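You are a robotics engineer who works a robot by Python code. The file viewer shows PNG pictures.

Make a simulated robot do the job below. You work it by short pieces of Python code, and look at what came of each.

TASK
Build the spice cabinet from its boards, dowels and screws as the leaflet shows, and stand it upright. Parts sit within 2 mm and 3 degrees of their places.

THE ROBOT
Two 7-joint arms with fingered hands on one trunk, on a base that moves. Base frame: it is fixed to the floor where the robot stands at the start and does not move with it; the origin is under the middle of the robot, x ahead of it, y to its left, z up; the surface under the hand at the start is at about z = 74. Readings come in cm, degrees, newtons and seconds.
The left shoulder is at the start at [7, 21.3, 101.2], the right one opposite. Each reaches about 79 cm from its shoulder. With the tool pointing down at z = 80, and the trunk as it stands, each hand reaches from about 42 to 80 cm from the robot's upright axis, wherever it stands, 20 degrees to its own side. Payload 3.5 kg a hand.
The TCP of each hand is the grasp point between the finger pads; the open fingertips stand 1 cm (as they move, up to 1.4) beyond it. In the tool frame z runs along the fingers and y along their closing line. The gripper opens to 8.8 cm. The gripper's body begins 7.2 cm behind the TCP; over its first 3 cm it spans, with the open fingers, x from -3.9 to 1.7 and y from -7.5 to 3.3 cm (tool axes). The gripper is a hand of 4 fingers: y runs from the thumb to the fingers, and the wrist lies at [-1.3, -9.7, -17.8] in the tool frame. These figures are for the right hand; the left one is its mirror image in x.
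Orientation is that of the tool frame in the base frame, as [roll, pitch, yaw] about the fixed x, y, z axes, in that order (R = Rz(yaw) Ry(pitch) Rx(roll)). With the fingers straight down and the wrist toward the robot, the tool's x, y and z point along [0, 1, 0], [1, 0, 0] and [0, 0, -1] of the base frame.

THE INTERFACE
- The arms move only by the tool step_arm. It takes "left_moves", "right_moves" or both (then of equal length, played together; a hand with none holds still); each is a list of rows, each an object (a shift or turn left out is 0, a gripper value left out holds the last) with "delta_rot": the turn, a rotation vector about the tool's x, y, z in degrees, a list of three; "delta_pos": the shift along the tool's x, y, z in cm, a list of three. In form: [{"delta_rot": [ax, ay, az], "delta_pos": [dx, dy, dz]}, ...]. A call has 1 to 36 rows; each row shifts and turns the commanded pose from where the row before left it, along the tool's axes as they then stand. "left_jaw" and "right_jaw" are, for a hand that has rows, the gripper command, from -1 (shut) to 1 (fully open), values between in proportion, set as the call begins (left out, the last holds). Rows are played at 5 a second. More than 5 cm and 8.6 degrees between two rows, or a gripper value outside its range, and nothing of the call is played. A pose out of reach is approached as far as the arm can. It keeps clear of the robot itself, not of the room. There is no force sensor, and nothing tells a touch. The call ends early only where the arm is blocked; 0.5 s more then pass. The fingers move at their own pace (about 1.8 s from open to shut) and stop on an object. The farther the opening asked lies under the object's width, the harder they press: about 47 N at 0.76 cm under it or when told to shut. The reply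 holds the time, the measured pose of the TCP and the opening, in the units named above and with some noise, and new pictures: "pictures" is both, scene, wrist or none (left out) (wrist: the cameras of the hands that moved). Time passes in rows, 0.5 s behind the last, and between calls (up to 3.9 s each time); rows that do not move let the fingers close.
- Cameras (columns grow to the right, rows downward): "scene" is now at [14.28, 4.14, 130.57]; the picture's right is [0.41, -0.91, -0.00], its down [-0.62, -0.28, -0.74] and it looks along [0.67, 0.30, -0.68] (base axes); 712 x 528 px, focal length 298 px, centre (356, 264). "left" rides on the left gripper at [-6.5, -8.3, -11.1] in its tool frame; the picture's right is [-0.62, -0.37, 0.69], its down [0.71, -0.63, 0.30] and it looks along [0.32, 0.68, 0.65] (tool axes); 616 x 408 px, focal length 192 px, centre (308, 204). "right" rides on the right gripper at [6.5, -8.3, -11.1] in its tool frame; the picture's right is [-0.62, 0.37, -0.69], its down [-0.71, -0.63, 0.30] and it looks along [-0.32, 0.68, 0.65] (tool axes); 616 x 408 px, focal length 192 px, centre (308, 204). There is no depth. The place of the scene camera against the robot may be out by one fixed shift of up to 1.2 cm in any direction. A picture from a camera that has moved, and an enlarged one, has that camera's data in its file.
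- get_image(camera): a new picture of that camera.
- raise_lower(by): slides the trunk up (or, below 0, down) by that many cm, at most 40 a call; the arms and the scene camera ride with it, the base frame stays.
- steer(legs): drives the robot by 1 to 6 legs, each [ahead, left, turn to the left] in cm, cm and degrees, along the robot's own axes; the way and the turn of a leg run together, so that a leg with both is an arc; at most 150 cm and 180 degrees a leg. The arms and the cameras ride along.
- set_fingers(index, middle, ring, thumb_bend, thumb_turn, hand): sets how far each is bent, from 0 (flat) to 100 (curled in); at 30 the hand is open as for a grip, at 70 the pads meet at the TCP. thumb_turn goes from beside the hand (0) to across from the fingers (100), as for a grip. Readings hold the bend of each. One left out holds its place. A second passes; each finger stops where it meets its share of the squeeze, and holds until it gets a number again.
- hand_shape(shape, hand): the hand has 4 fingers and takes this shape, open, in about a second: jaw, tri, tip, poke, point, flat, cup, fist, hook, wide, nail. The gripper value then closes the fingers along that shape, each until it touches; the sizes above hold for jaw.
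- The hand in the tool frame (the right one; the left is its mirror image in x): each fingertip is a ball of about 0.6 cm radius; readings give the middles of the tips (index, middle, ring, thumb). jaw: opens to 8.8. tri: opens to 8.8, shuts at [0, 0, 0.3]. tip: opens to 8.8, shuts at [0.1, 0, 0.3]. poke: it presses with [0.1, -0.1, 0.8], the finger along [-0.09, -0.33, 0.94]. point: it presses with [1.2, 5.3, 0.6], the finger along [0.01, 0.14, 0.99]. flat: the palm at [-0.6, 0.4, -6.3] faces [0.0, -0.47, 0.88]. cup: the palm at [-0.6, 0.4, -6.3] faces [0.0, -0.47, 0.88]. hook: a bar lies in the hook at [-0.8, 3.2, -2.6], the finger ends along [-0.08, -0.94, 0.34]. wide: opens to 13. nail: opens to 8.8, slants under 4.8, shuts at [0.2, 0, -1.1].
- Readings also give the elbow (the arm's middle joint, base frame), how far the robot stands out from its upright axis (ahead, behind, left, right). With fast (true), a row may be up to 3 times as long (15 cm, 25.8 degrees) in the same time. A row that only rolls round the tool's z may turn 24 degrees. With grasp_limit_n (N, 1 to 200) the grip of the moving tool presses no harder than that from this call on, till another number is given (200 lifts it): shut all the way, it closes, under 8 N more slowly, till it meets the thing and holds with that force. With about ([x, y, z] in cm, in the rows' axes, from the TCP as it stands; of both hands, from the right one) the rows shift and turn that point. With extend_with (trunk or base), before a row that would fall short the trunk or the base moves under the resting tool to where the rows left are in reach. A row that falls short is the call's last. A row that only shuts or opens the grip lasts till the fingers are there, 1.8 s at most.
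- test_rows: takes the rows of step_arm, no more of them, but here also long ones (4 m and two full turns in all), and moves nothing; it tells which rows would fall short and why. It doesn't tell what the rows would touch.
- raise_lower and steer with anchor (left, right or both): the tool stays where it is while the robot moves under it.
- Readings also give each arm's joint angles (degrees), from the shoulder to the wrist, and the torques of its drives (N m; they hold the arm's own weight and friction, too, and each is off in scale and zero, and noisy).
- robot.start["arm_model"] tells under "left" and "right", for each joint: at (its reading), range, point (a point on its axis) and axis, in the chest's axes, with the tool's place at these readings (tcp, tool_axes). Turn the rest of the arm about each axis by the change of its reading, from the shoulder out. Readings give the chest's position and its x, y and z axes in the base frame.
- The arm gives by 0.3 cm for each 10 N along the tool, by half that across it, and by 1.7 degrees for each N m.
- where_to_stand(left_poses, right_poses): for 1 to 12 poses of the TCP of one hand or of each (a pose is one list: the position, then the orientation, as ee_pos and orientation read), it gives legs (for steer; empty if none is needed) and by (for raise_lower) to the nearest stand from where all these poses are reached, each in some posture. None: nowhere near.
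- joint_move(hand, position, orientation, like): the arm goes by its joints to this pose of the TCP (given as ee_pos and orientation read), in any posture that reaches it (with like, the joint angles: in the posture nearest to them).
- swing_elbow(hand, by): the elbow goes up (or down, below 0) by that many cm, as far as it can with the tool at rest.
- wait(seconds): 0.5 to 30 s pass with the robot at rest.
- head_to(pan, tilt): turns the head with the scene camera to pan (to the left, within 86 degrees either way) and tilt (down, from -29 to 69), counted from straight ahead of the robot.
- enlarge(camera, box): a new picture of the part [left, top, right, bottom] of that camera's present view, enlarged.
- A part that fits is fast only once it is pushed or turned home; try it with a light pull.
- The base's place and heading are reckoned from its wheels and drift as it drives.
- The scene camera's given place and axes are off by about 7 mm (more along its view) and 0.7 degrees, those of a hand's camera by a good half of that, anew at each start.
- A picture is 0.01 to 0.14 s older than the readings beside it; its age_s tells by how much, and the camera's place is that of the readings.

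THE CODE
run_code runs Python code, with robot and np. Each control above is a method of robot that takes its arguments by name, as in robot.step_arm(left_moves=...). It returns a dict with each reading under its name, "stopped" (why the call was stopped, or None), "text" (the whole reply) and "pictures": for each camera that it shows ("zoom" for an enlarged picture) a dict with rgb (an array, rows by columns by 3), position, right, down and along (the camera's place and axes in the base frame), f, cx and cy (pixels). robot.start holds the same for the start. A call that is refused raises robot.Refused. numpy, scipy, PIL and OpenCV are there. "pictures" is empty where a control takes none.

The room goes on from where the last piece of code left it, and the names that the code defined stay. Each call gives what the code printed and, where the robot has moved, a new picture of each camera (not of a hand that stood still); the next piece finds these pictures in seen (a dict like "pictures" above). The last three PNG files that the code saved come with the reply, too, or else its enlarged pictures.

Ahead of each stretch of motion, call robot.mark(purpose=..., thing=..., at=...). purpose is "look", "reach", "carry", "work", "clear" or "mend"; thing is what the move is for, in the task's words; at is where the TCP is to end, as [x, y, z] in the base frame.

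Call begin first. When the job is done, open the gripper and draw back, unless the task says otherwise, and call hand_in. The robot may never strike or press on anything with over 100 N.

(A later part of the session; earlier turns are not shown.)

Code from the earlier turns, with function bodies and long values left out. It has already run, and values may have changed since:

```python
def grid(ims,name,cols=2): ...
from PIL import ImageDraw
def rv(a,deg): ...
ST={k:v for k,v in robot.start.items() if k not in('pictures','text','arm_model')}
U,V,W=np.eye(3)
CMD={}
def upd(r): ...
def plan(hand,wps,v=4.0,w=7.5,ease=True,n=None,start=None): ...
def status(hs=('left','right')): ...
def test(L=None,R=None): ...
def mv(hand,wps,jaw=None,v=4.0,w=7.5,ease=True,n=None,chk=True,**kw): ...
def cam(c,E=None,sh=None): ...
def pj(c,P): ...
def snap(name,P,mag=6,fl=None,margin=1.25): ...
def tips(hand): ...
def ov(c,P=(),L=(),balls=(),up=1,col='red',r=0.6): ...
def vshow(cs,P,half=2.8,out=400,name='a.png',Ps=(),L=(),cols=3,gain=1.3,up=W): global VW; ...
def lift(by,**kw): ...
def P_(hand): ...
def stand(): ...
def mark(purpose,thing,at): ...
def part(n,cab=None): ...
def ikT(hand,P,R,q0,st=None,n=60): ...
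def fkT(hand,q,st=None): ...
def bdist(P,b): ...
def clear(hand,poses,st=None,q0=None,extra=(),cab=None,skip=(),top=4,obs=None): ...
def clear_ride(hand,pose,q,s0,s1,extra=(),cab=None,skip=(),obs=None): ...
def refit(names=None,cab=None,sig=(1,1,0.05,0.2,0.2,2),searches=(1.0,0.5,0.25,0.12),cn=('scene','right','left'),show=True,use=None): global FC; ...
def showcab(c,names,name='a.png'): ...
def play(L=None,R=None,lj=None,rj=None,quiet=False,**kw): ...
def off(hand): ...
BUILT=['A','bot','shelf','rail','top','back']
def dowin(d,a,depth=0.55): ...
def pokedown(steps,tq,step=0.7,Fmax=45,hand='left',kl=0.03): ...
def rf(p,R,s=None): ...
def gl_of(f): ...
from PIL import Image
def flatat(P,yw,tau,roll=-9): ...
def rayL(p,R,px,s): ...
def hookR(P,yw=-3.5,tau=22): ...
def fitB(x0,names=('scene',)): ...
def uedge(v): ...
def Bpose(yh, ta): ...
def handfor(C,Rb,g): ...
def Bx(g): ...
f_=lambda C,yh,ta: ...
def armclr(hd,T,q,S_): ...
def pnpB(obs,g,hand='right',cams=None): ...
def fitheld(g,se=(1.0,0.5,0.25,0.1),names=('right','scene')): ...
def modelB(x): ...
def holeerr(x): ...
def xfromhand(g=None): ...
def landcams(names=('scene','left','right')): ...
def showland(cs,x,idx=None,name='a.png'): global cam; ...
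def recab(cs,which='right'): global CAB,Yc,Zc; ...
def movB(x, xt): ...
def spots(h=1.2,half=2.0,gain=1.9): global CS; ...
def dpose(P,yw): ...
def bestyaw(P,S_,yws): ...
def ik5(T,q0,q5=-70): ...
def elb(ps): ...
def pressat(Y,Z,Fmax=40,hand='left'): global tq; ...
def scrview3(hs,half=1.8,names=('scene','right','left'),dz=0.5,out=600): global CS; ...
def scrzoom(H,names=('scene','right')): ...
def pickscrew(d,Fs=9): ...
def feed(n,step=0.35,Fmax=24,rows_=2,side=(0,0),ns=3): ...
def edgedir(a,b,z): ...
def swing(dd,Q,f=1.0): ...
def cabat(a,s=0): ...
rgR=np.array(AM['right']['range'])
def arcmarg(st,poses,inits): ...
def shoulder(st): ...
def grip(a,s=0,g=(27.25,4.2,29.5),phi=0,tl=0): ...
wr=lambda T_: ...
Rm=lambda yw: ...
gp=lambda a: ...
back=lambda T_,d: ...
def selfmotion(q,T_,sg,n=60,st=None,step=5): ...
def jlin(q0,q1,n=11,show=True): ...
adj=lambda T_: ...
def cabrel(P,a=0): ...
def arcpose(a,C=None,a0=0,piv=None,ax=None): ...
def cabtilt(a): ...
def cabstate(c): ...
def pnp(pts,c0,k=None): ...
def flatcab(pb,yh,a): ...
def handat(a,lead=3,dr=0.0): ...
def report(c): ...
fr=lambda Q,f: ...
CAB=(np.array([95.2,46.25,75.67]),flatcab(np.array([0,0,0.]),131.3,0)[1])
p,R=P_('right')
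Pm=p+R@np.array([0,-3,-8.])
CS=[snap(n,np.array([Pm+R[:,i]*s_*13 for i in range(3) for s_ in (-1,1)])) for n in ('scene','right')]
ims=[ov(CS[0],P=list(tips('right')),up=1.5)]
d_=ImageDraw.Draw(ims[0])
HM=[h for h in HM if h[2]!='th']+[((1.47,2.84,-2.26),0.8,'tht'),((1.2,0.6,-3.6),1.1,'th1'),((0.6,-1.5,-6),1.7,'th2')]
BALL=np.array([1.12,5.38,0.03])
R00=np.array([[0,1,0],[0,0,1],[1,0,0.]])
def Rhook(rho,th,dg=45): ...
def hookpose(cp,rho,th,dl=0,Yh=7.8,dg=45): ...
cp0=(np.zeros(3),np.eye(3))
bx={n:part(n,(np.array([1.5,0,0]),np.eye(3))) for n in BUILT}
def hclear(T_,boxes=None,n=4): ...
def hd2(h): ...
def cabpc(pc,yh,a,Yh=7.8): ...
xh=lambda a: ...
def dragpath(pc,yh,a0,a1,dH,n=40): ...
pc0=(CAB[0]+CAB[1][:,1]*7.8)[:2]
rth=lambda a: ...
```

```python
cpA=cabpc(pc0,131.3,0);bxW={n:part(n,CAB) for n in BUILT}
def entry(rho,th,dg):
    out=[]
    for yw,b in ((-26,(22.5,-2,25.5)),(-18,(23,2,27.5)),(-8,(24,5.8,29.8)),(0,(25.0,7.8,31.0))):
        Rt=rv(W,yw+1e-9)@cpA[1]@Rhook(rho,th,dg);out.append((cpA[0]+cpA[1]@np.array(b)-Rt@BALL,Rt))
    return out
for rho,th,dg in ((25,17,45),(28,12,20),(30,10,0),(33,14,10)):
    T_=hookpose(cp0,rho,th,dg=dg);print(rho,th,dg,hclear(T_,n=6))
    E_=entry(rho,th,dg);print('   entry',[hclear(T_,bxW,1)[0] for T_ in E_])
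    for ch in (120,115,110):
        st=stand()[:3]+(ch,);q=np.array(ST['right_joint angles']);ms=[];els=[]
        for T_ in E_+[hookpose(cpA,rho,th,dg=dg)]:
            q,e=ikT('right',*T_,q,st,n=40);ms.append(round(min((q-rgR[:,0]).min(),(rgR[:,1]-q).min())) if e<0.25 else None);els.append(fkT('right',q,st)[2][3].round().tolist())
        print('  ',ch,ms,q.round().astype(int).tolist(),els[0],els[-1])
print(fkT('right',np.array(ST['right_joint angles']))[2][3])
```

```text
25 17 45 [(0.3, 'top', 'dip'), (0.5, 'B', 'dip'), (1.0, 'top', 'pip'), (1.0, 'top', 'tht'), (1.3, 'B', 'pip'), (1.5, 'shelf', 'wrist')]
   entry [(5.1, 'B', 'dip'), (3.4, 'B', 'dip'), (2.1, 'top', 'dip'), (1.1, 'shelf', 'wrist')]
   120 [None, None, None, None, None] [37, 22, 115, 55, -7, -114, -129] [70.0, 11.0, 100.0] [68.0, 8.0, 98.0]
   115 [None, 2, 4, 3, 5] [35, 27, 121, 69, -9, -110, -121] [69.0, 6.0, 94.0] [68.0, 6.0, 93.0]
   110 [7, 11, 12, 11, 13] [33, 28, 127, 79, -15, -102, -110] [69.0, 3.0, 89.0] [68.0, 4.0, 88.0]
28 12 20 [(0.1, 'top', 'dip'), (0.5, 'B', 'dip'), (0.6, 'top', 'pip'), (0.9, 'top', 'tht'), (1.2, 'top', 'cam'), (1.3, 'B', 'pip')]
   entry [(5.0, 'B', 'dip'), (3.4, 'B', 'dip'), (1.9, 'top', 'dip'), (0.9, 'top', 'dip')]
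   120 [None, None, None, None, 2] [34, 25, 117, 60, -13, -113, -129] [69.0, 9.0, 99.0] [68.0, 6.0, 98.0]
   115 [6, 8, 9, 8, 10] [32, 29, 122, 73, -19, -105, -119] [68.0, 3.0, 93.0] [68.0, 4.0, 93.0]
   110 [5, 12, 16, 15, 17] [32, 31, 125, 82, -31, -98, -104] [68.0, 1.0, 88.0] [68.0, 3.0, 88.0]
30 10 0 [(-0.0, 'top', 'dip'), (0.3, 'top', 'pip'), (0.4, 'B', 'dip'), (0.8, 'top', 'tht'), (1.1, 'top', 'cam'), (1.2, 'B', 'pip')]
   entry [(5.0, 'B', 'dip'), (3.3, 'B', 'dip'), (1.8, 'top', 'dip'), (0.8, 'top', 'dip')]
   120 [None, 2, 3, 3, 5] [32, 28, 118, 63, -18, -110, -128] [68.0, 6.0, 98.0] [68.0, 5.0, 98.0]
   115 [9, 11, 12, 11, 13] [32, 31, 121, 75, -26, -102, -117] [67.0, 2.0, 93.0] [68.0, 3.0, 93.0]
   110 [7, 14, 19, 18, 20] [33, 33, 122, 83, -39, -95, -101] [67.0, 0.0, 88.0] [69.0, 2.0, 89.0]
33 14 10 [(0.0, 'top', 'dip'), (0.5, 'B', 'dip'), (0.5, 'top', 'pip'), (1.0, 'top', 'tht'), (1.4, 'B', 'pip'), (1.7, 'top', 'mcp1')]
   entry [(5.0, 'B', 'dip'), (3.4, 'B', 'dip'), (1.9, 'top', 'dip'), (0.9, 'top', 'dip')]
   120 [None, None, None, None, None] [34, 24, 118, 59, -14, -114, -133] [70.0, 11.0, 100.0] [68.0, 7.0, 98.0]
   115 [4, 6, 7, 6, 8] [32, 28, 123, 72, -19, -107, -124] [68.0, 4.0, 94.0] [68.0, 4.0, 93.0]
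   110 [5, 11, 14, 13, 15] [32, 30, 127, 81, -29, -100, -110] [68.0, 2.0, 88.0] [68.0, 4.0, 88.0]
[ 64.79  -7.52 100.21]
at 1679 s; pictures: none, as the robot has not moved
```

```python
hk=lambda a:(28+6*a/90,12+3*a/90,20+35*a/90)
def HP(cp,a,dl=0,Yh=7.8): r_,t_,g_=hk(a);return hookpose(cp,r_,t_,dl=dl,Yh=Yh,dg=g_)
for a in (0,45,90): print(a,hclear(HP(cp0,a),n=6))
E_=entry(*hk(0));dp=dragpath(pc0,131.3,0,24,(-8,4));pc1,yh1,_=dp[-1];print(pc1,yh1)
path=E_+[HP(cabpc(*s_),s_[2]) for s_ in dp[::8]]+[HP(cabpc(pc1,yh1,a),a) for a in np.arange(30,91,6)]+[HP(cabpc(pc1,yh1,90),90,dl=1.5,Yh=y_) for y_ in (6,2,-2.5)]
st=stand()[:3]+(110,);q=np.array(ST['right_joint angles']);ms=[]
for T_ in path:
    q,e=ikT('right',*T_,q,st,n=40);ms.append(round(min((q-rgR[:,0]).min(),(rgR[:,1]-q).min())) if e<0.25 else None)
print(ms,q.round(),wr(path[0]),wr(path[-4]),wr(path[-1]))
clear('right',path,st=st,top=6,skip=BUILT)
o=off('right');up10=lambda T_:(T_[0]+W*(stand()[3]-110)-o,T_[1])
ps=plan('right',[up10(E_[0])],3,6);clear('right',ps,top=5)
test(R=ps[-1:]+[up10(T_) for T_ in path[1:]])
```

```text
0 [(0.1, 'top', 'dip'), (0.5, 'B', 'dip'), (0.6, 'top', 'pip'), (0.9, 'top', 'tht'), (1.2, 'top', 'cam'), (1.3, 'B', 'pip')]
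45 [(0.2, 'top', 'dip'), (0.4, 'B', 'dip'), (0.9, 'top', 'pip'), (1.1, 'top', 'tht'), (1.2, 'B', 'pip'), (1.8, 'B', 'mcp3')]
90 [(0.3, 'top', 'dip'), (0.4, 'B', 'dip'), (1.0, 'B', 'pip'), (1.2, 'B', 'mcp3'), (1.2, 'shelf', 'flange'), (1.2, 'top', 'pip')]
[75.1  42.64] 113.96588187138109
[5, 12, 16, 15, 17, 29, 28, 29, 26, 18, 20, 24, 29, 29, 29, 29, 30, 31, 32, 33, 34, 31, 30, 30] [ 62.  30.  90.  50. -54. -25. -16.] [91.17 16.76 81.24] [91.81 35.45 92.15] [94.62 25.43 90.65]
right ikerr 0.0 [(-0.9, 'leaf', 'palm2', 23), (0.3, 'rack', 'wrist', 0), (2.2, 'table', 'wrist', 0), (2.9, 'green', 'elbow', 9), (4.9, 'blue', 'elbow', 9), (7.8, 'block', 'elbow', 5)] q [62, 30, 92, 51, -53, -26, -18]
right ikerr 0.0 [(1.7, 'B', 'tcp', 6), (2.4, 'blue', 'elbow', 0), (2.9, 'green', 'elbow', 0), (3.8, 'leaf', 'wrist', 6), (5.4, 'shelf', 'tcp', 6)] q [28, 32, 142, 64, -26, -101, -113]
test: every row is in reach
at 1679 s; pictures: scene
```

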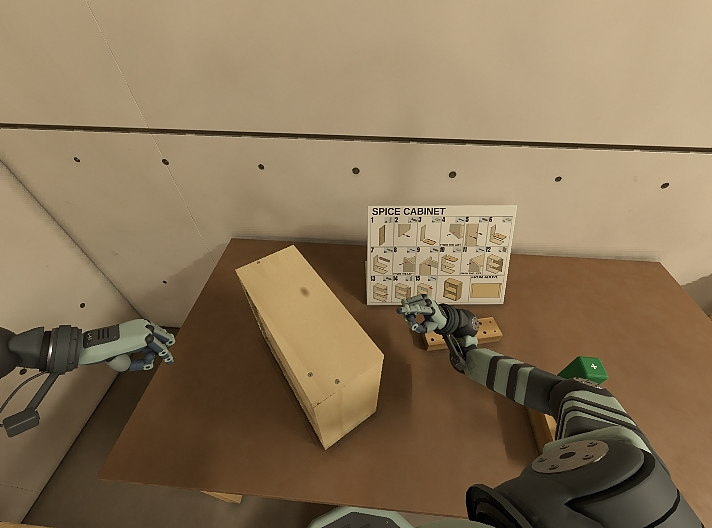

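```python
def entry2():
    out=[]
    for yw,rho,th,b in ((-20,40,0,(23.8,-3.5,29.0)),(-15,36,3,(24.0,1.5,29.6)),(-7,31,8,(24.4,5.5,30.3)),(0,28,12,(25.0,7.8,31.0))):
        Rt=rv(W,yw+1e-9)@cpA[1]@Rhook(rho,th,20);out.append((cpA[0]+cpA[1]@np.array(b)-Rt@BALL,Rt))
    return out
E_=entry2();Ed=plan('right',E_[1:],1.0,3,start=E_[0])
print([hclear(T_,bxW,1)[0] for T_ in Ed[::2]],[wr(T_).round(1).tolist() for T_ in E_])
clear('right',E_,st=st,top=5,skip=BUILT)
ps=plan('right',[up10(E_[0])],3,6);print([hclear(T_,bxW,1)[0] for T_ in ps])
assert test(R=ps+[up10(T_) for T_ in E_[1:]+path[4:]])
mark('reach','spice cabinet',path[4][0])
play(R=ps)
q=np.array(ST['right_joint angles']);print('elbow',fkT('right',q)[2][3]);clear('right',[(P_('right')[0]-W*10.2,P_('right')[1])],st=st,top=6,skip=BUILT)
clear_ride('left',P_('left'),np.array(ST['left_joint angles']),stand(),st)
```

```text
[(4.7, 'B', 'dip'), (3.3, 'top', 'dip'), (2.2, 'top', 'dip'), (1.8, 'top', 'dip'), (1.7, 'top', 'dip'), (1.5, 'top', 'dip'), (1.2, 'top', 'dip'), (1.0, 'top', 'dip')] [[93.0, 12.1, 87.9], [89.5, 17.5, 86.5], [86.4, 23.4, 84.6], [84.1, 27.7, 83.7]]
right ikerr 0.0 [(2.0, 'leaf', 'wrist', 0), (3.6, 'green', 'elbow', 0), (4.1, 'rack', 'wrist', 0), (4.6, 'blue', 'elbow', 0), (4.7, 'table', 'wrist', 3)] q [32, 29, 126, 78, -30, -100, -104]
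[(6.8, 'B', 'tht'), (6.7, 'B', 'tht'), (6.6, 'B', 'tht'), (6.5, 'B', 'tht'), (6.5, 'B', 'tht'), (6.4, 'B', 'tht'), (6.3, 'B', 'tht'), (6.3, 'B', 'tht'), (6.2, 'B', 'tht')]
test: every row is in reach
right at [ 79.64  26.07 104.3 ] dev [-0.18  0.1   0.04] rot [0.2 0.2 0.5] open 8.06 q [32, 43, 137, 70, -44, -104, -101]
elbow [ 69.24  -2.68 101.65]
right ikerr 0.0 [(2.1, 'leaf', 'wrist', 0), (2.8, 'green', 'elbow', 0), (3.6, 'rack', 'wrist', 0), (3.8, 'blue', 'elbow', 0), (6.8, 'block', 'elbow', 0), (7.1, 'table', 'cam', 0)] q [33, 45, 133, 71, -35, -102, -111]
left ride [(13.6, 'B', 'hand', 9), (14.4, 'back', 'hand', 7), (15.1, 'shelf', 'hand', 8), (16.5, 'bot', 'hand', 13)]
at 1682 s; pictures: scene, right
```

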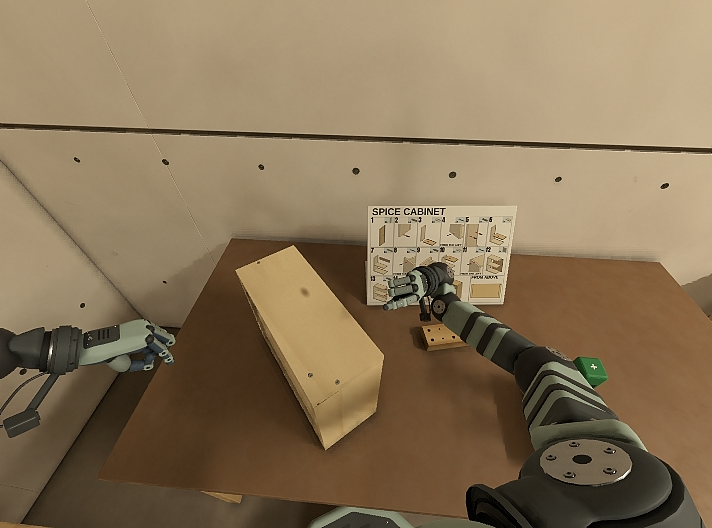

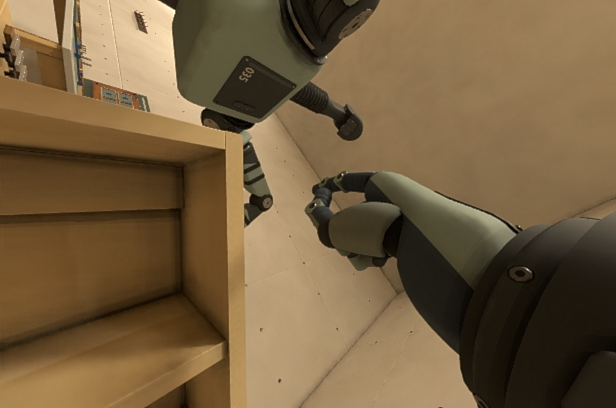

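```python
lift(110-stand()[3]);status(['right']);print(ST['right_fingertips'],ST['right_bend'])
def incab(P,cp): return ((np.array(P)-cp[0])@cp[1]).round(2)
print(incab(tips('right'),cpA))
c4=refit(cab=CAB,cn=('scene',),sig=(1,1,0.1,0.2,0.2,2),searches=(1.0,0.6,0.3,0.15,0.1));cabstate(c4)
o=off('right');adj=lambda T_:(T_[0]-o,T_[1]);test(R=[adj(T_) for T_ in E_+path[4:]])
```

```text
stand [ 32.    22.92  27.91 109.85] None
right at [79.63 26.04 94.37] dev [-0.19  0.07  0.25] rot [0.2 0.2 0.5] open 8.06 q [32, 44, 136, 71, -41, -104, -104]
[[1.12, 5.38, 0.03], [-0.8, -0.64, -4.77], [-2.12, -0.87, -5.31], [1.54, 2.5, -2.22]] [29.0, 100.0, 100.0, 99.0, 87.0]
[[ 23.68  -3.46  29.09]
 [ 20.27  -9.75  25.66]
 [ 20.93 -10.65  24.75]
 [ 21.19  -6.08  28.4 ]]
fit [95.25 46.25 75.84  0.33  0.05 -0.08] n 573 inl 342 edges 23 sd [0.02 0.01 0.03 0.03 0.05 0.02] shift 
yaw -48.78
tilt -0.2 roll 0.3 Y heading 131.2 pivot front [95.25 46.26 74.34] back [86.02 56.79 74.41] TCP in cab [20.14 -4.82 25.01]
test: every row is in reach
at 1684 s; pictures: scene, right, left, a.png
```

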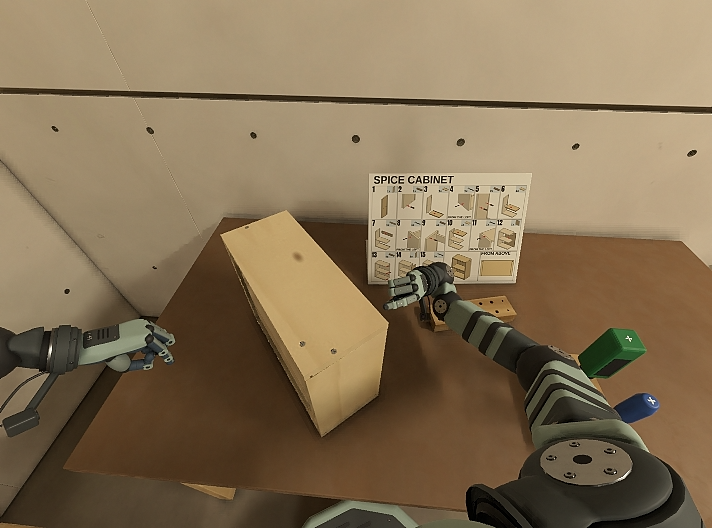

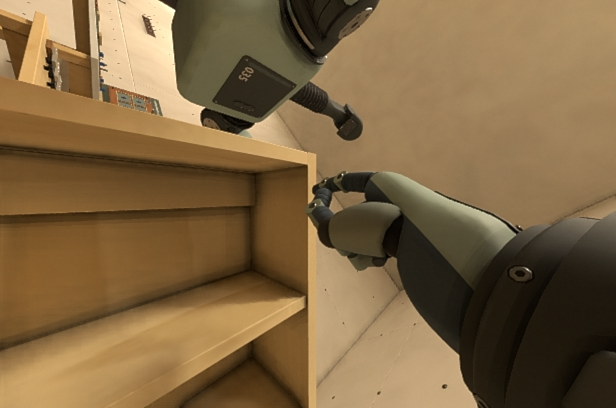

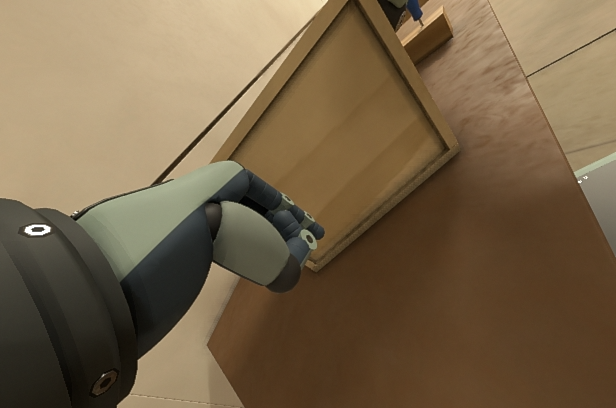

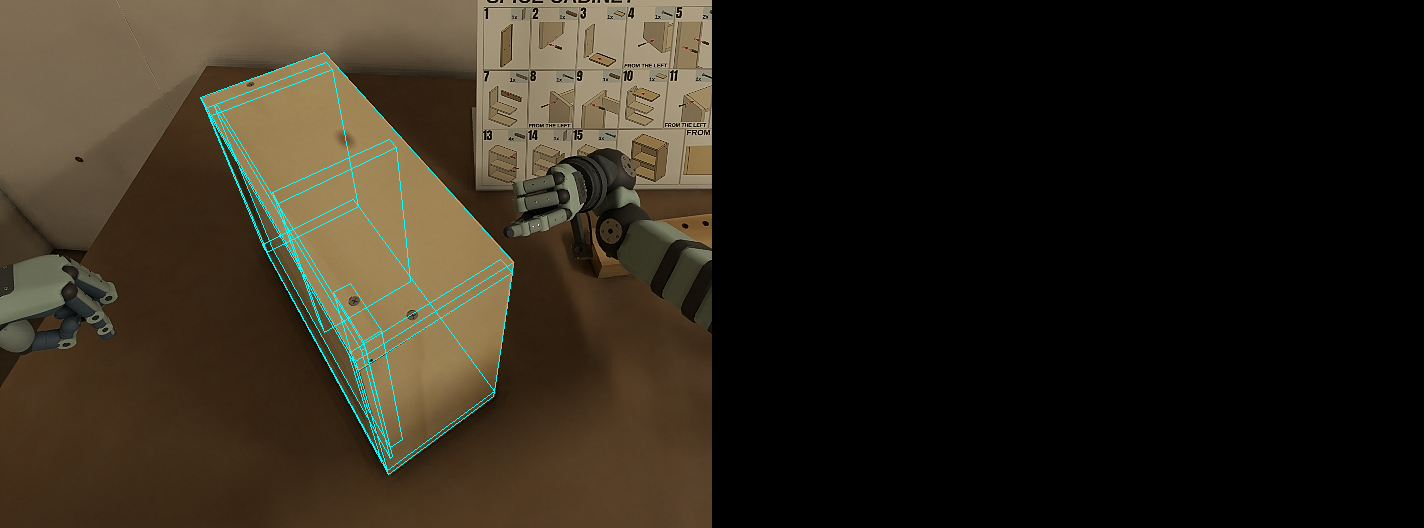

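```python
mv('right',[adj(T_) for T_ in E_[1:]],v=1.5,w=4)
print(incab(tips('right'),cpA),'elbow',fkT('right',np.array(ST['right_joint angles']))[2][3])
print(hclear(P_('right'),bxW,6))
Pt=tips('right')[0]
CS=[snap(n,np.array([Pt+W*5,Pt-W*9,Pt+V*6,Pt-V*9,Pt+U*9,Pt-U*6])) for n in ('scene','right')]
vshow(CS,[Pt-W*5-cpA[1][:,1]*7,Pt-W*1.5],half=7,out=700,Ps=[Pt],gain=1.6)
```

```text
right at [68.75 34.68 95.  ] dev [-0.13  0.01  0.27] rot [0.  0.  0.3] open 8.06 q [32, 28, 127, 78, -33, -101, -100]
[[25.02  7.7  30.98]
 [19.79  4.21 26.14]
 [20.1   3.7  24.83]
 [21.9   6.11 29.86]] elbow [67.77  4.13 87.91]
[(0.9, 'top', 'dip'), (1.4, 'B', 'dip'), (1.5, 'top', 'pip'), (1.8, 'top', 'tht'), (2.1, 'top', 'cam'), (2.2, 'B', 'pip')]
at 1687 s; pictures: scene, right, a.png
```

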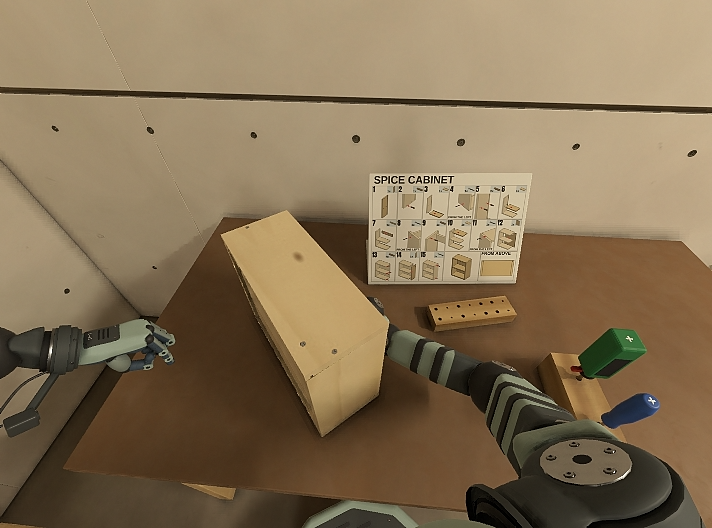

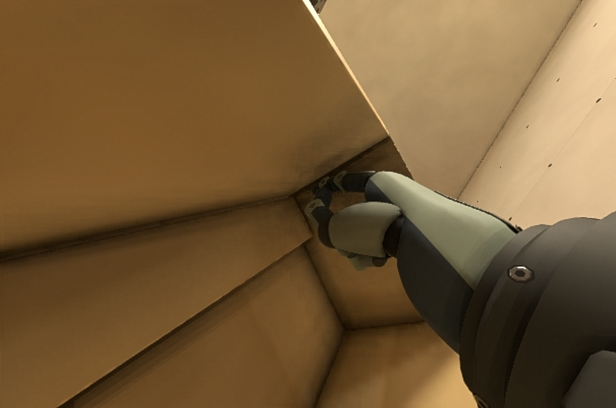

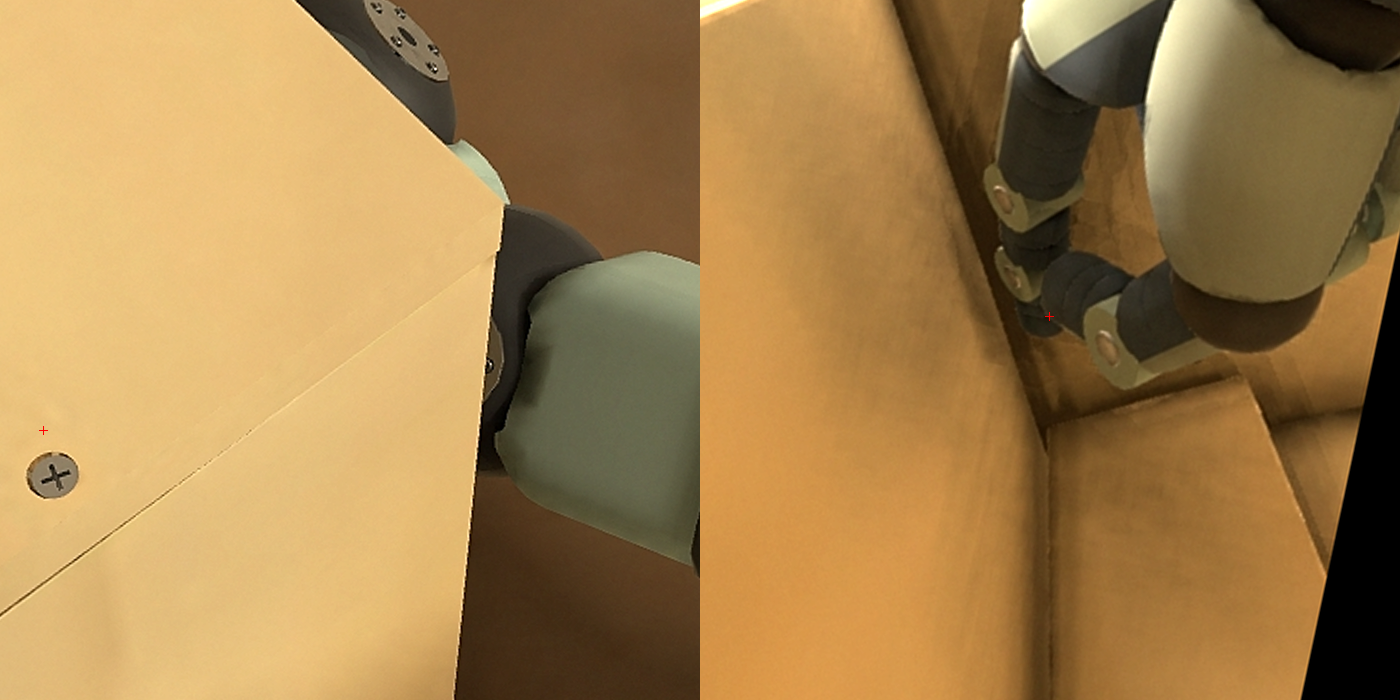

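```python
YH_=8.2
o=off('right');mark('work','spice cabinet',path[-4][0])
mv('right',[adj(HP(cpA,0,Yh=YH_)),adj(HP(cabpc(*dp[3]),dp[3][2],Yh=YH_)),adj(HP(cabpc(*dp[8]),dp[8][2],Yh=YH_))],v=0.7,w=2)
print(ST['right_fingertips'],ST['right_bend'])
def ascab(cp): return (cp[0]+cp[1][:,0]*1.5,cp[1])
def look(cp,s=(1.5,1.0,0.6,0.3,0.15,0.1)):
    global CN
    CN=refit(cab=ascab(cp),cn=('scene',),sig=(2,2,1,3,3,4),searches=s);a_,pf,pb=cabstate(CN);print('ball in cab',incab(tips('right')[0],(pf,CN[1])),hclear(P_('right'),{n:part(n,CN) for n in BUILT},5));return a_,pf,pb
a_,pf,pb=look(cabpc(*dp[5]))
```

```text
right at [66.24 35.14 97.92] dev [0.03 0.17 0.05] rot [ 0.5 -0.   0.6] open 8.06 q [33, 36, 118, 92, -39, -86, -102]
[[1.14, 4.3, 0.17], [-0.8, -0.64, -4.77], [-2.12, -0.87, -5.31], [1.54, 2.5, -2.22]] [36.0, 100.0, 100.0, 99.0, 87.0]
fit [93.17 43.93 76.25 -1.03 -0.24 -1.92] n 294 inl 185 edges 17 sd [0.02 0.02 0.04 0.04 0.04 0.03] shift 
yaw -52.50
tilt 3.5 roll -1.0 Y heading 127.5 pivot front [93.11 43.86 74.76] back [84.59 54.96 74.52] TCP in cab [21.67  9.06 27.98]
ball in cab [24.9   8.2  30.93] [(0.5, 'B', 'dip'), (0.6, 'top', 'dip'), (1.1, 'top', 'pip'), (1.4, 'B', 'pip'), (1.4, 'top', 'tht')]
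at 1690 s; pictures: scene, right, a.png
```

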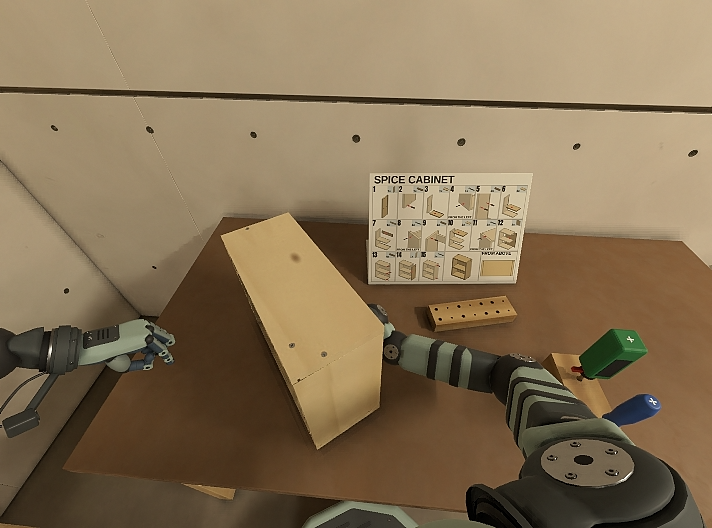

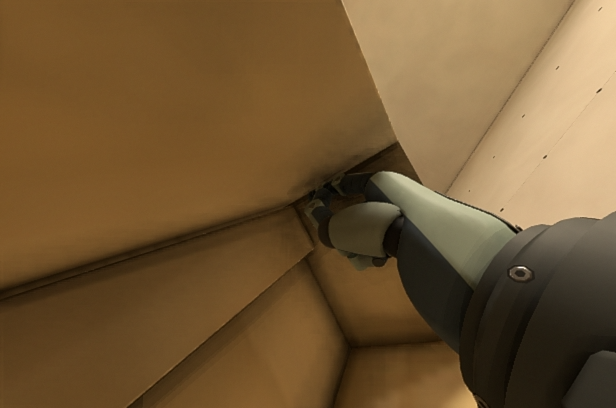

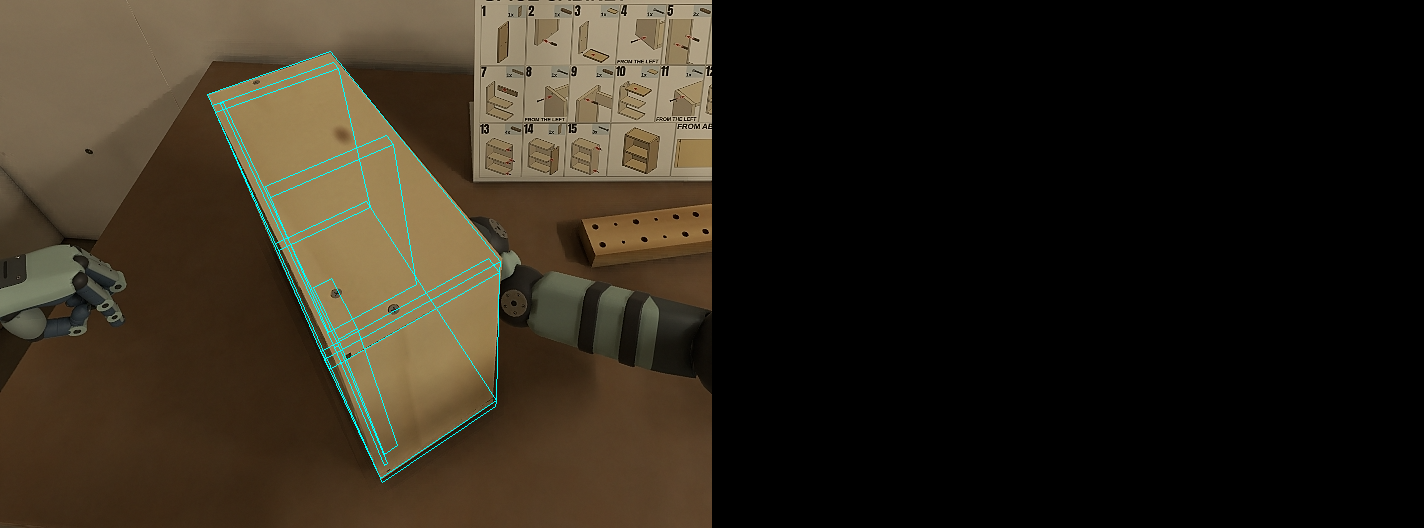

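```python
import io,contextlib,re
def look(cps,s=(1.0,0.5,0.25,0.12)):
    global CN
    best=(-1,None,'')
    for cp in cps:
        b=io.StringIO()
        with contextlib.redirect_stdout(b): c_=refit(cab=ascab(cp),cn=('scene',),sig=(2,2,0.5,3,3,4),searches=s,show=False)
        m=re.search(r'n (\d+) inl (\d+)',b.getvalue())
        if m and int(m.group(2))>best[0]: best=(int(m.group(2)),c_,m.group(0))
    CN=best[1];print(best[2]);showcab(CN,BUILT)
    a_,pf,pb=cabstate(CN);print('ball in cab',incab(tips('right')[0],(pf,CN[1])),'nominal ball',incab(P_('right')[0]+P_('right')[1]@BALL,(pf,CN[1])),hclear(P_('right'),{n:part(n,CN) for n in BUILT},7));return a_,pf,pb
cP=pnp([((26.5,14,0),(221,236)),((26.5,0,0),(289,212)),((26.5,14,34),(295,386)),((26.5,0,34),(383,325)),((-1.5,14,34),(317,449)),((-1.5,0,34),(381,406))],CN)
a_,pf,pb=look([(cP[0]-cP[1][:,0]*1.5,cP[1])],s=(0.5,0.25,0.12))
Pt=tips('right')[0];im=snap('right',np.array([Pt+W*3,Pt-W*6,Pt+V*4,Pt-V*9,Pt+U*6,Pt-U*4]));Image.fromarray(np.clip(im['rgb']*1.8,0,255).astype(np.uint8)).resize((1232,816),Image.LANCZOS).save('b.png')
```

```text
pnp res 3.4
n 204 inl 82
tilt 5.2 roll -0.8 Y heading 128.5 pivot front [92.1  43.35 74.46] back [83.39 54.31 74.27] TCP in cab [21.19  9.35 27.38]
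ball in cab [24.33  8.56 30.44] nominal ball [25.23  8.17 30.92] [(1.0, 'top', 'dip'), (1.1, 'B', 'dip'), (1.6, 'top', 'pip'), (1.9, 'B', 'pip'), (1.9, 'top', 'tht'), (2.3, 'shelf', 'wrist'), (2.4, 'shelf', 'flange')]
at 1690 s; pictures: a.png, b.png
```

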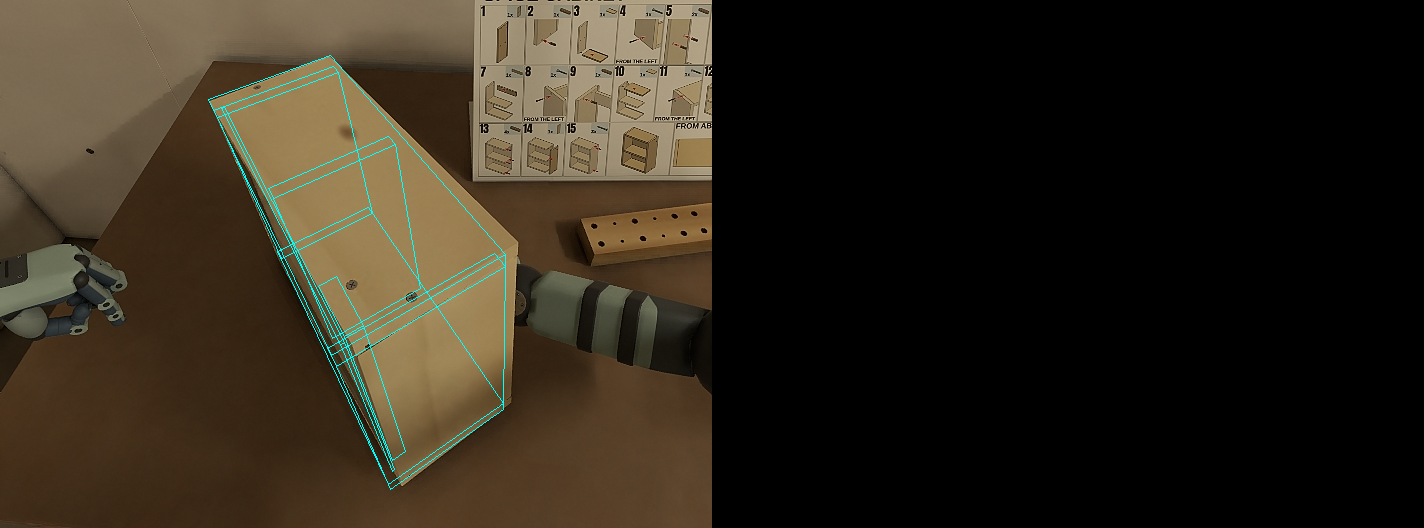

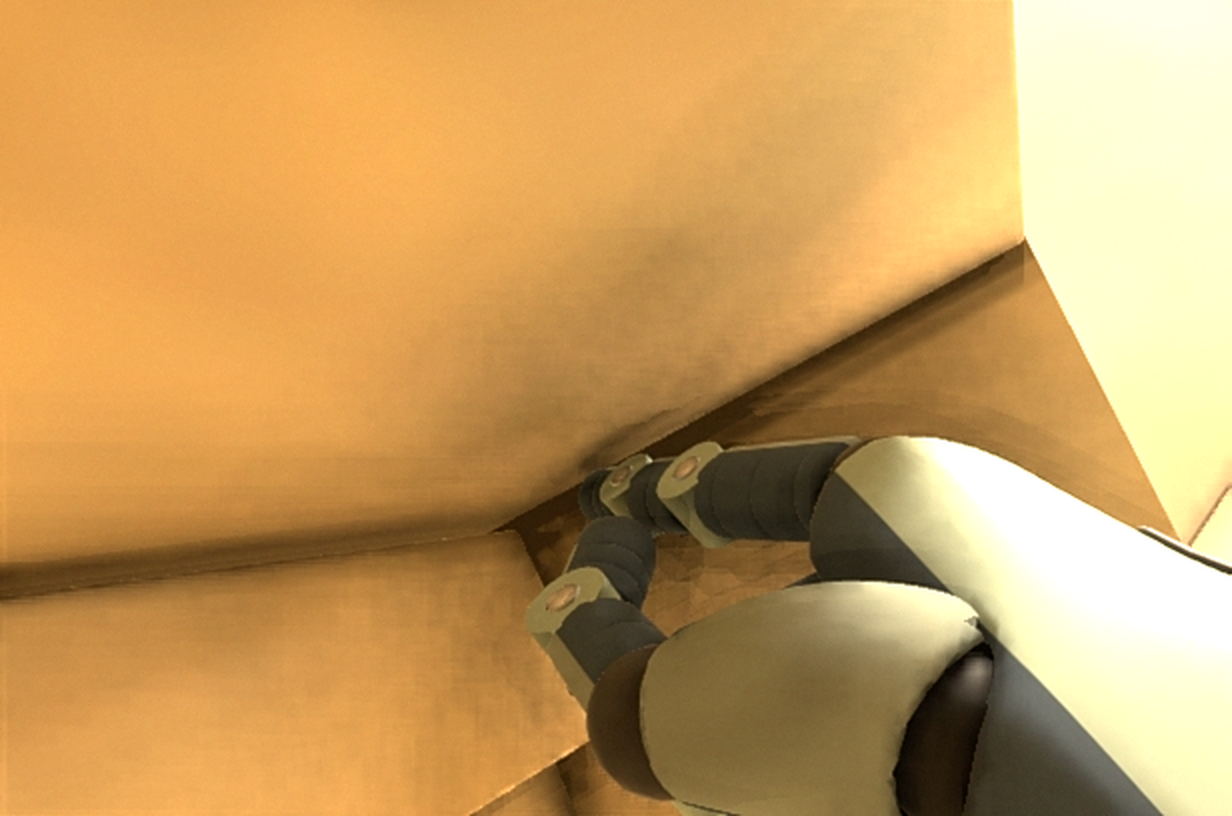

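```python
im0=FC[0]['rgb'].copy();print(im0.shape)
cP=pnp([((26.5,14,0),(208,100)),((26.5,0,0),(330,55)),((26.5,0,34),(518,243)),((-1.5,14,34),(402,486)),((-1.5,0,34),(511,402))],CN,k=cam(FC[0]))
a_,pf,pb=look([(cP[0]-cP[1][:,0]*1.5,cP[1])],s=(0.8,0.4,0.2,0.1))
upd(robot.wait(seconds=0.5));print(ST['right_fingertips'],ST['right_bend'])
a_,pf,pb=look([(pf,CN[1])],s=(0.5,0.25,0.1))
```

```text
(528, 712, 3)
pnp res 0.5
n 597 inl 374
tilt 5.7 roll 0.3 Y heading 130.9 pivot front [91.88 43.76 74.31] back [82.72 54.35 74.38] TCP in cab [20.96 10.37 27.24]
ball in cab [24.08  9.75 30.36] nominal ball [24.98  9.4  30.86] [(1.0, 'top', 'dip'), (1.3, 'B', 'dip'), (1.5, 'top', 'pip'), (1.9, 'top', 'tht'), (2.1, 'B', 'pip'), (2.1, 'rail', 'pip2'), (2.1, 'shelf', 'wrist')]
[[1.36, 5.99, -0.17], [-0.8, -0.64, -4.77], [-2.12, -0.87, -5.31], [1.54, 2.5, -2.22]] [21.0, 100.0, 100.0, 99.0, 87.0]
n 618 inl 369
tilt 5.4 roll 0.3 Y heading 130.8 pivot front [91.84 43.71 74.32] back [82.71 54.32 74.39] TCP in cab [21.11 10.19 27.4 ]
ball in cab [25.49  8.89 31.51] nominal ball [25.13  9.2  31.01] [(0.9, 'top', 'dip'), (1.2, 'B', 'dip'), (1.4, 'top', 'pip'), (1.7, 'top', 'tht'), (2.0, 'B', 'pip'), (2.2, 'shelf', 'wrist'), (2.3, 'rail', 'pip2')]
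at 1691 s; pictures: scene, right, a.png
```

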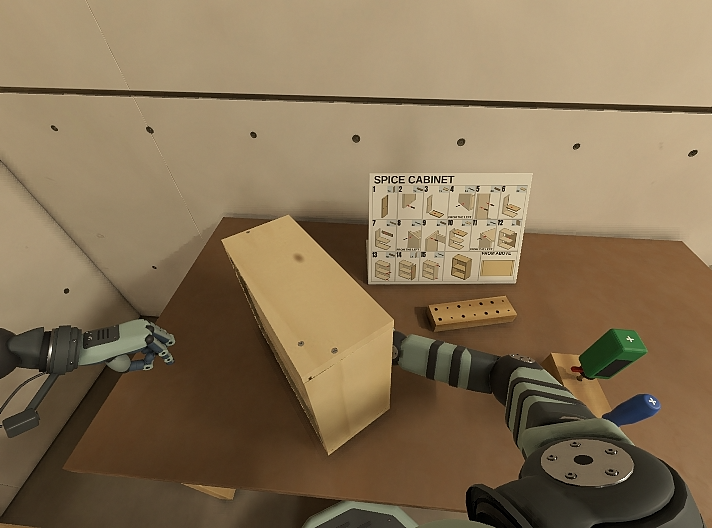

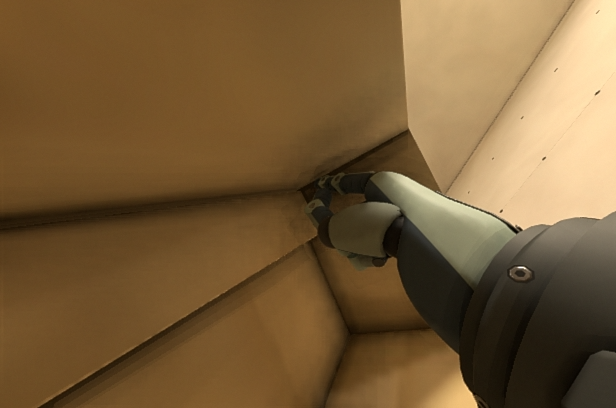

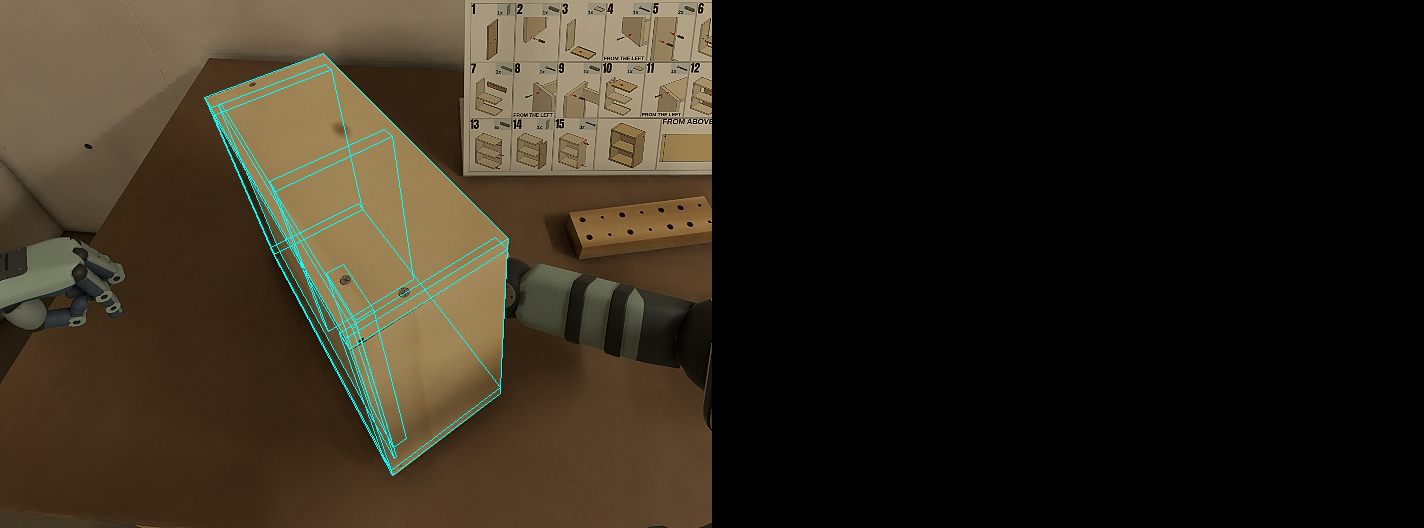

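```python
def state_cp(a,pf,pb):
    yh=np.degrees(np.arctan2(*(pb-pf)[1::-1]));return flatcab(np.r_[pb[:2],74.1],yh,a),yh
def dragplan(a0,pf,pb,a1,dH,Yhook,Yt=4.5,n=12):
    cp,yh=state_cp(a0,pf,pb);pt=(cp[0]+cp[1][:,1]*Yt)[:2];H0=(cp[0]+cp[1]@np.array([25.85,Yhook,31.85]))[:2];out=[]
    for t in np.linspace(0,1,n*4+1)[1:]:
        a=a0+(a1-a0)*t;Hh=H0+np.array(dH)*t;e=pt-Hh;e/=np.linalg.norm(e);pt=Hh+e*np.hypot(xh(a),Yt-Yhook)
        yh=np.degrees(np.arctan2(e[1],e[0])-np.arctan2(Yt-Yhook,xh(a)))+90;out.append((cabpc(pt,yh,a,Yh=Yt),yh,a))
    return cp,out[3::4]
def follow(cp0_,cp,C=None):
    C=C or CMD['right'];Q=cp[1]@cp0_[1].T;return (cp[0]+Q@(C[0]-cp0_[0]),Q@C[1])
cpn,seq=dragplan(a_,pf,pb,15,(-3.2,3.0),8.9);print(seq[-1][1],seq[-1][0][0])
Cn=(CMD['right'][0],rv(W,2)@CMD['right'][1]);Cn=(Cn[0]+(CMD['right'][1]-Cn[1])@BALL,Cn[1])
ps=[follow(cpn,s_[0],Cn) for s_ in seq]
mv('right',ps,v=0.6,w=1.5)
upd(robot.wait(seconds=0.5));print(ST['right_fingertips'][0],ST['right_bend'])
e=seq[-1];pcE=(e[0][0]+e[0][1][:,1]*7.8)
a_,pf,pb=look([cabpc(pcE-hd2(e[1]-90)*(xh(e[2])-xh(e[2]+da))+hd2(e[1])*dy*0.42,e[1]+dy,e[2]+da) for da in (-1.5,0.5) for dy in (0,3.5)],s=(1.5,0.8,0.4,0.2,0.1))
```

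```text
123.79358751353234 [85.63 40.35 74.1 ]
right at [ 62.59  37.28 101.63] dev [-0.02  0.04 -0.09] rot [0.4 0.  0.3] open 0.02 q [36, 43, 108, 109, -35, -64, -112]
[1.2, 5.35, 0.01] [25.0, 100.0, 100.0, 99.0, 87.0]
n 362 inl 332
tilt 14.0 roll 0.2 Y heading 122.3 pivot front [86.4  40.48 74.31] back [78.91 52.31 74.36] TCP in cab [21.23 10.15 27.82]
ball in cab [25.27  9.01 31.34] nominal ball [25.34  9.02 31.28] [(0.7, 'top', 'dip'), (1.0, 'B', 'dip'), (1.3, 'top', 'pip'), (1.5, 'top', 'tht'), (1.8, 'B', 'pip'), (2.0, 'shelf', 'wrist'), (2.1, 'top', 'cam')]
at 1694 s; pictures: scene, right, a.png
```

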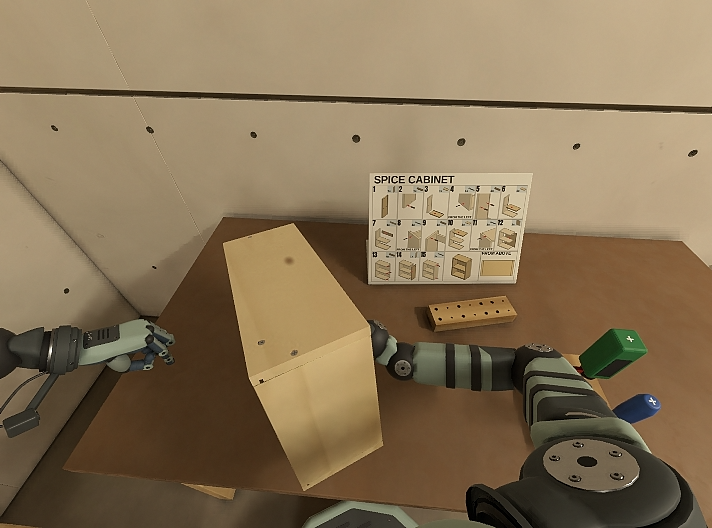

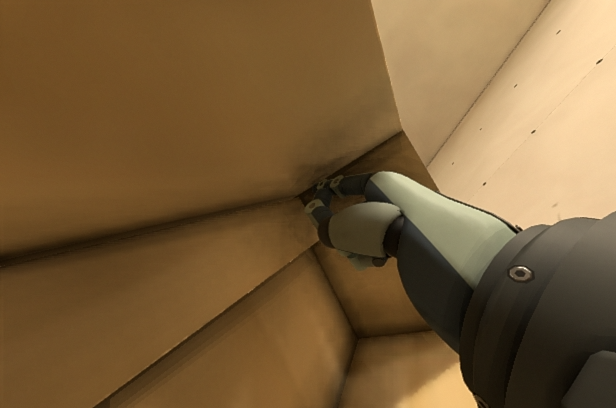

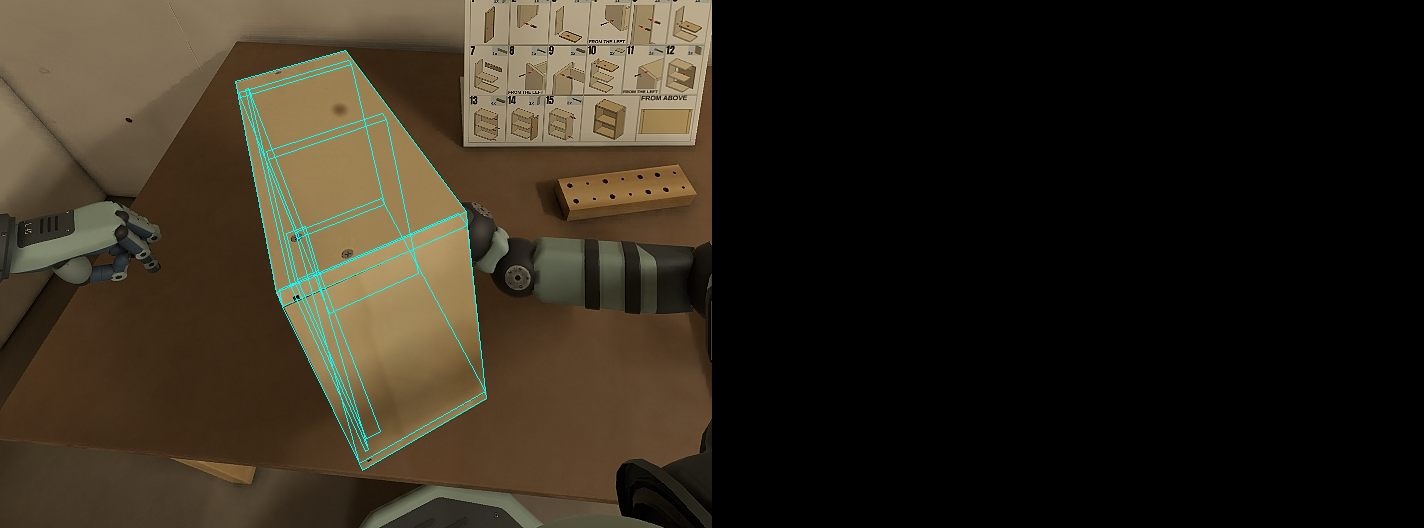

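```python
cpn,seq=dragplan(a_,pf,pb,25,(-1.2,1.4),9.0,Yt=6);e=seq[-1];pcE=(e[0][0]+e[0][1][:,1]*7.8);print(e[1],pcE)
ps=[follow(cpn,s_[0]) for s_ in seq]
rest=[follow(cpn,cabpc(pcE,e[1],a)) for a in np.arange(30,91,6)];Yv=hd2(e[1]);rest+=[(rest[-1][0]-W*1.2-hd2(e[1]-90)*1.2-Yv*y_,rest[-1][1]) for y_ in (1,6,12)]
print(wr(rest[-4]),wr(rest[-1]));clear('right',ps+rest,top=4,skip=BUILT)
assert test(R=ps+rest)
mv('right',ps,v=0.7,w=1.8)
upd(robot.wait(seconds=0.5));print(ST['right_fingertips'][0],ST['right_bend'],'elbow',fkT('right',np.array(ST['right_joint angles']))[2][3])
def looknear(e,pcE): return look([cabpc(pcE-hd2(e[1]-90)*(xh(e[2])-xh(e[2]+da))+hd2(e[1])*dy*0.3,e[1]+dy,e[2]+da) for da in (-1.2,0.5) for dy in (-1.5,2)],s=(1.5,0.8,0.4,0.2,0.1))
a_,pf,pb=looknear(e,pcE)
```

```text
120.20822484608803 [75.65 44.28 74.1 ]
[91.23 38.13 94.72] [96.23 27.15 93.52]
right ikerr 0.0 [(-1.5, 'leaf', 'palm2', 25), (4.7, 'green', 'elbow', 0), (6.1, 'blue', 'elbow', 0), (8.1, 'block', 'elbow', 0)] q [69, 29, 85, 49, -44, -26, -13]
test: every row is in reach
right at [ 60.49  38.1  105.28] dev [-0.11  0.05 -0.11] rot [0.4 0.4 0.2] open 8.05 q [36, 46, 107, 122, -34, -47, -112]
[1.16, 5.2, -0.01] [30.0, 100.0, 100.0, 99.0, 87.0] elbow [69.47 -3.27 92.11]
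n 342 inl 313
tilt 23.7 roll 0.2 Y heading 118.8 pivot front [80.22 37.5  74.3 ] back [73.48 49.77 74.35] TCP in cab [21.55  9.91 28.08]
ball in cab [25.58  8.73 31.35] nominal ball [25.77  8.73 31.4 ] [(0.5, 'B', 'dip'), (0.6, 'top', 'dip'), (1.2, 'top', 'pip'), (1.3, 'B', 'pip'), (1.4, 'top', 'tht'), (1.7, 'top', 'cam'), (2.2, 'shelf', 'wrist')]
at 1698 s; pictures: scene, right, a.png
```

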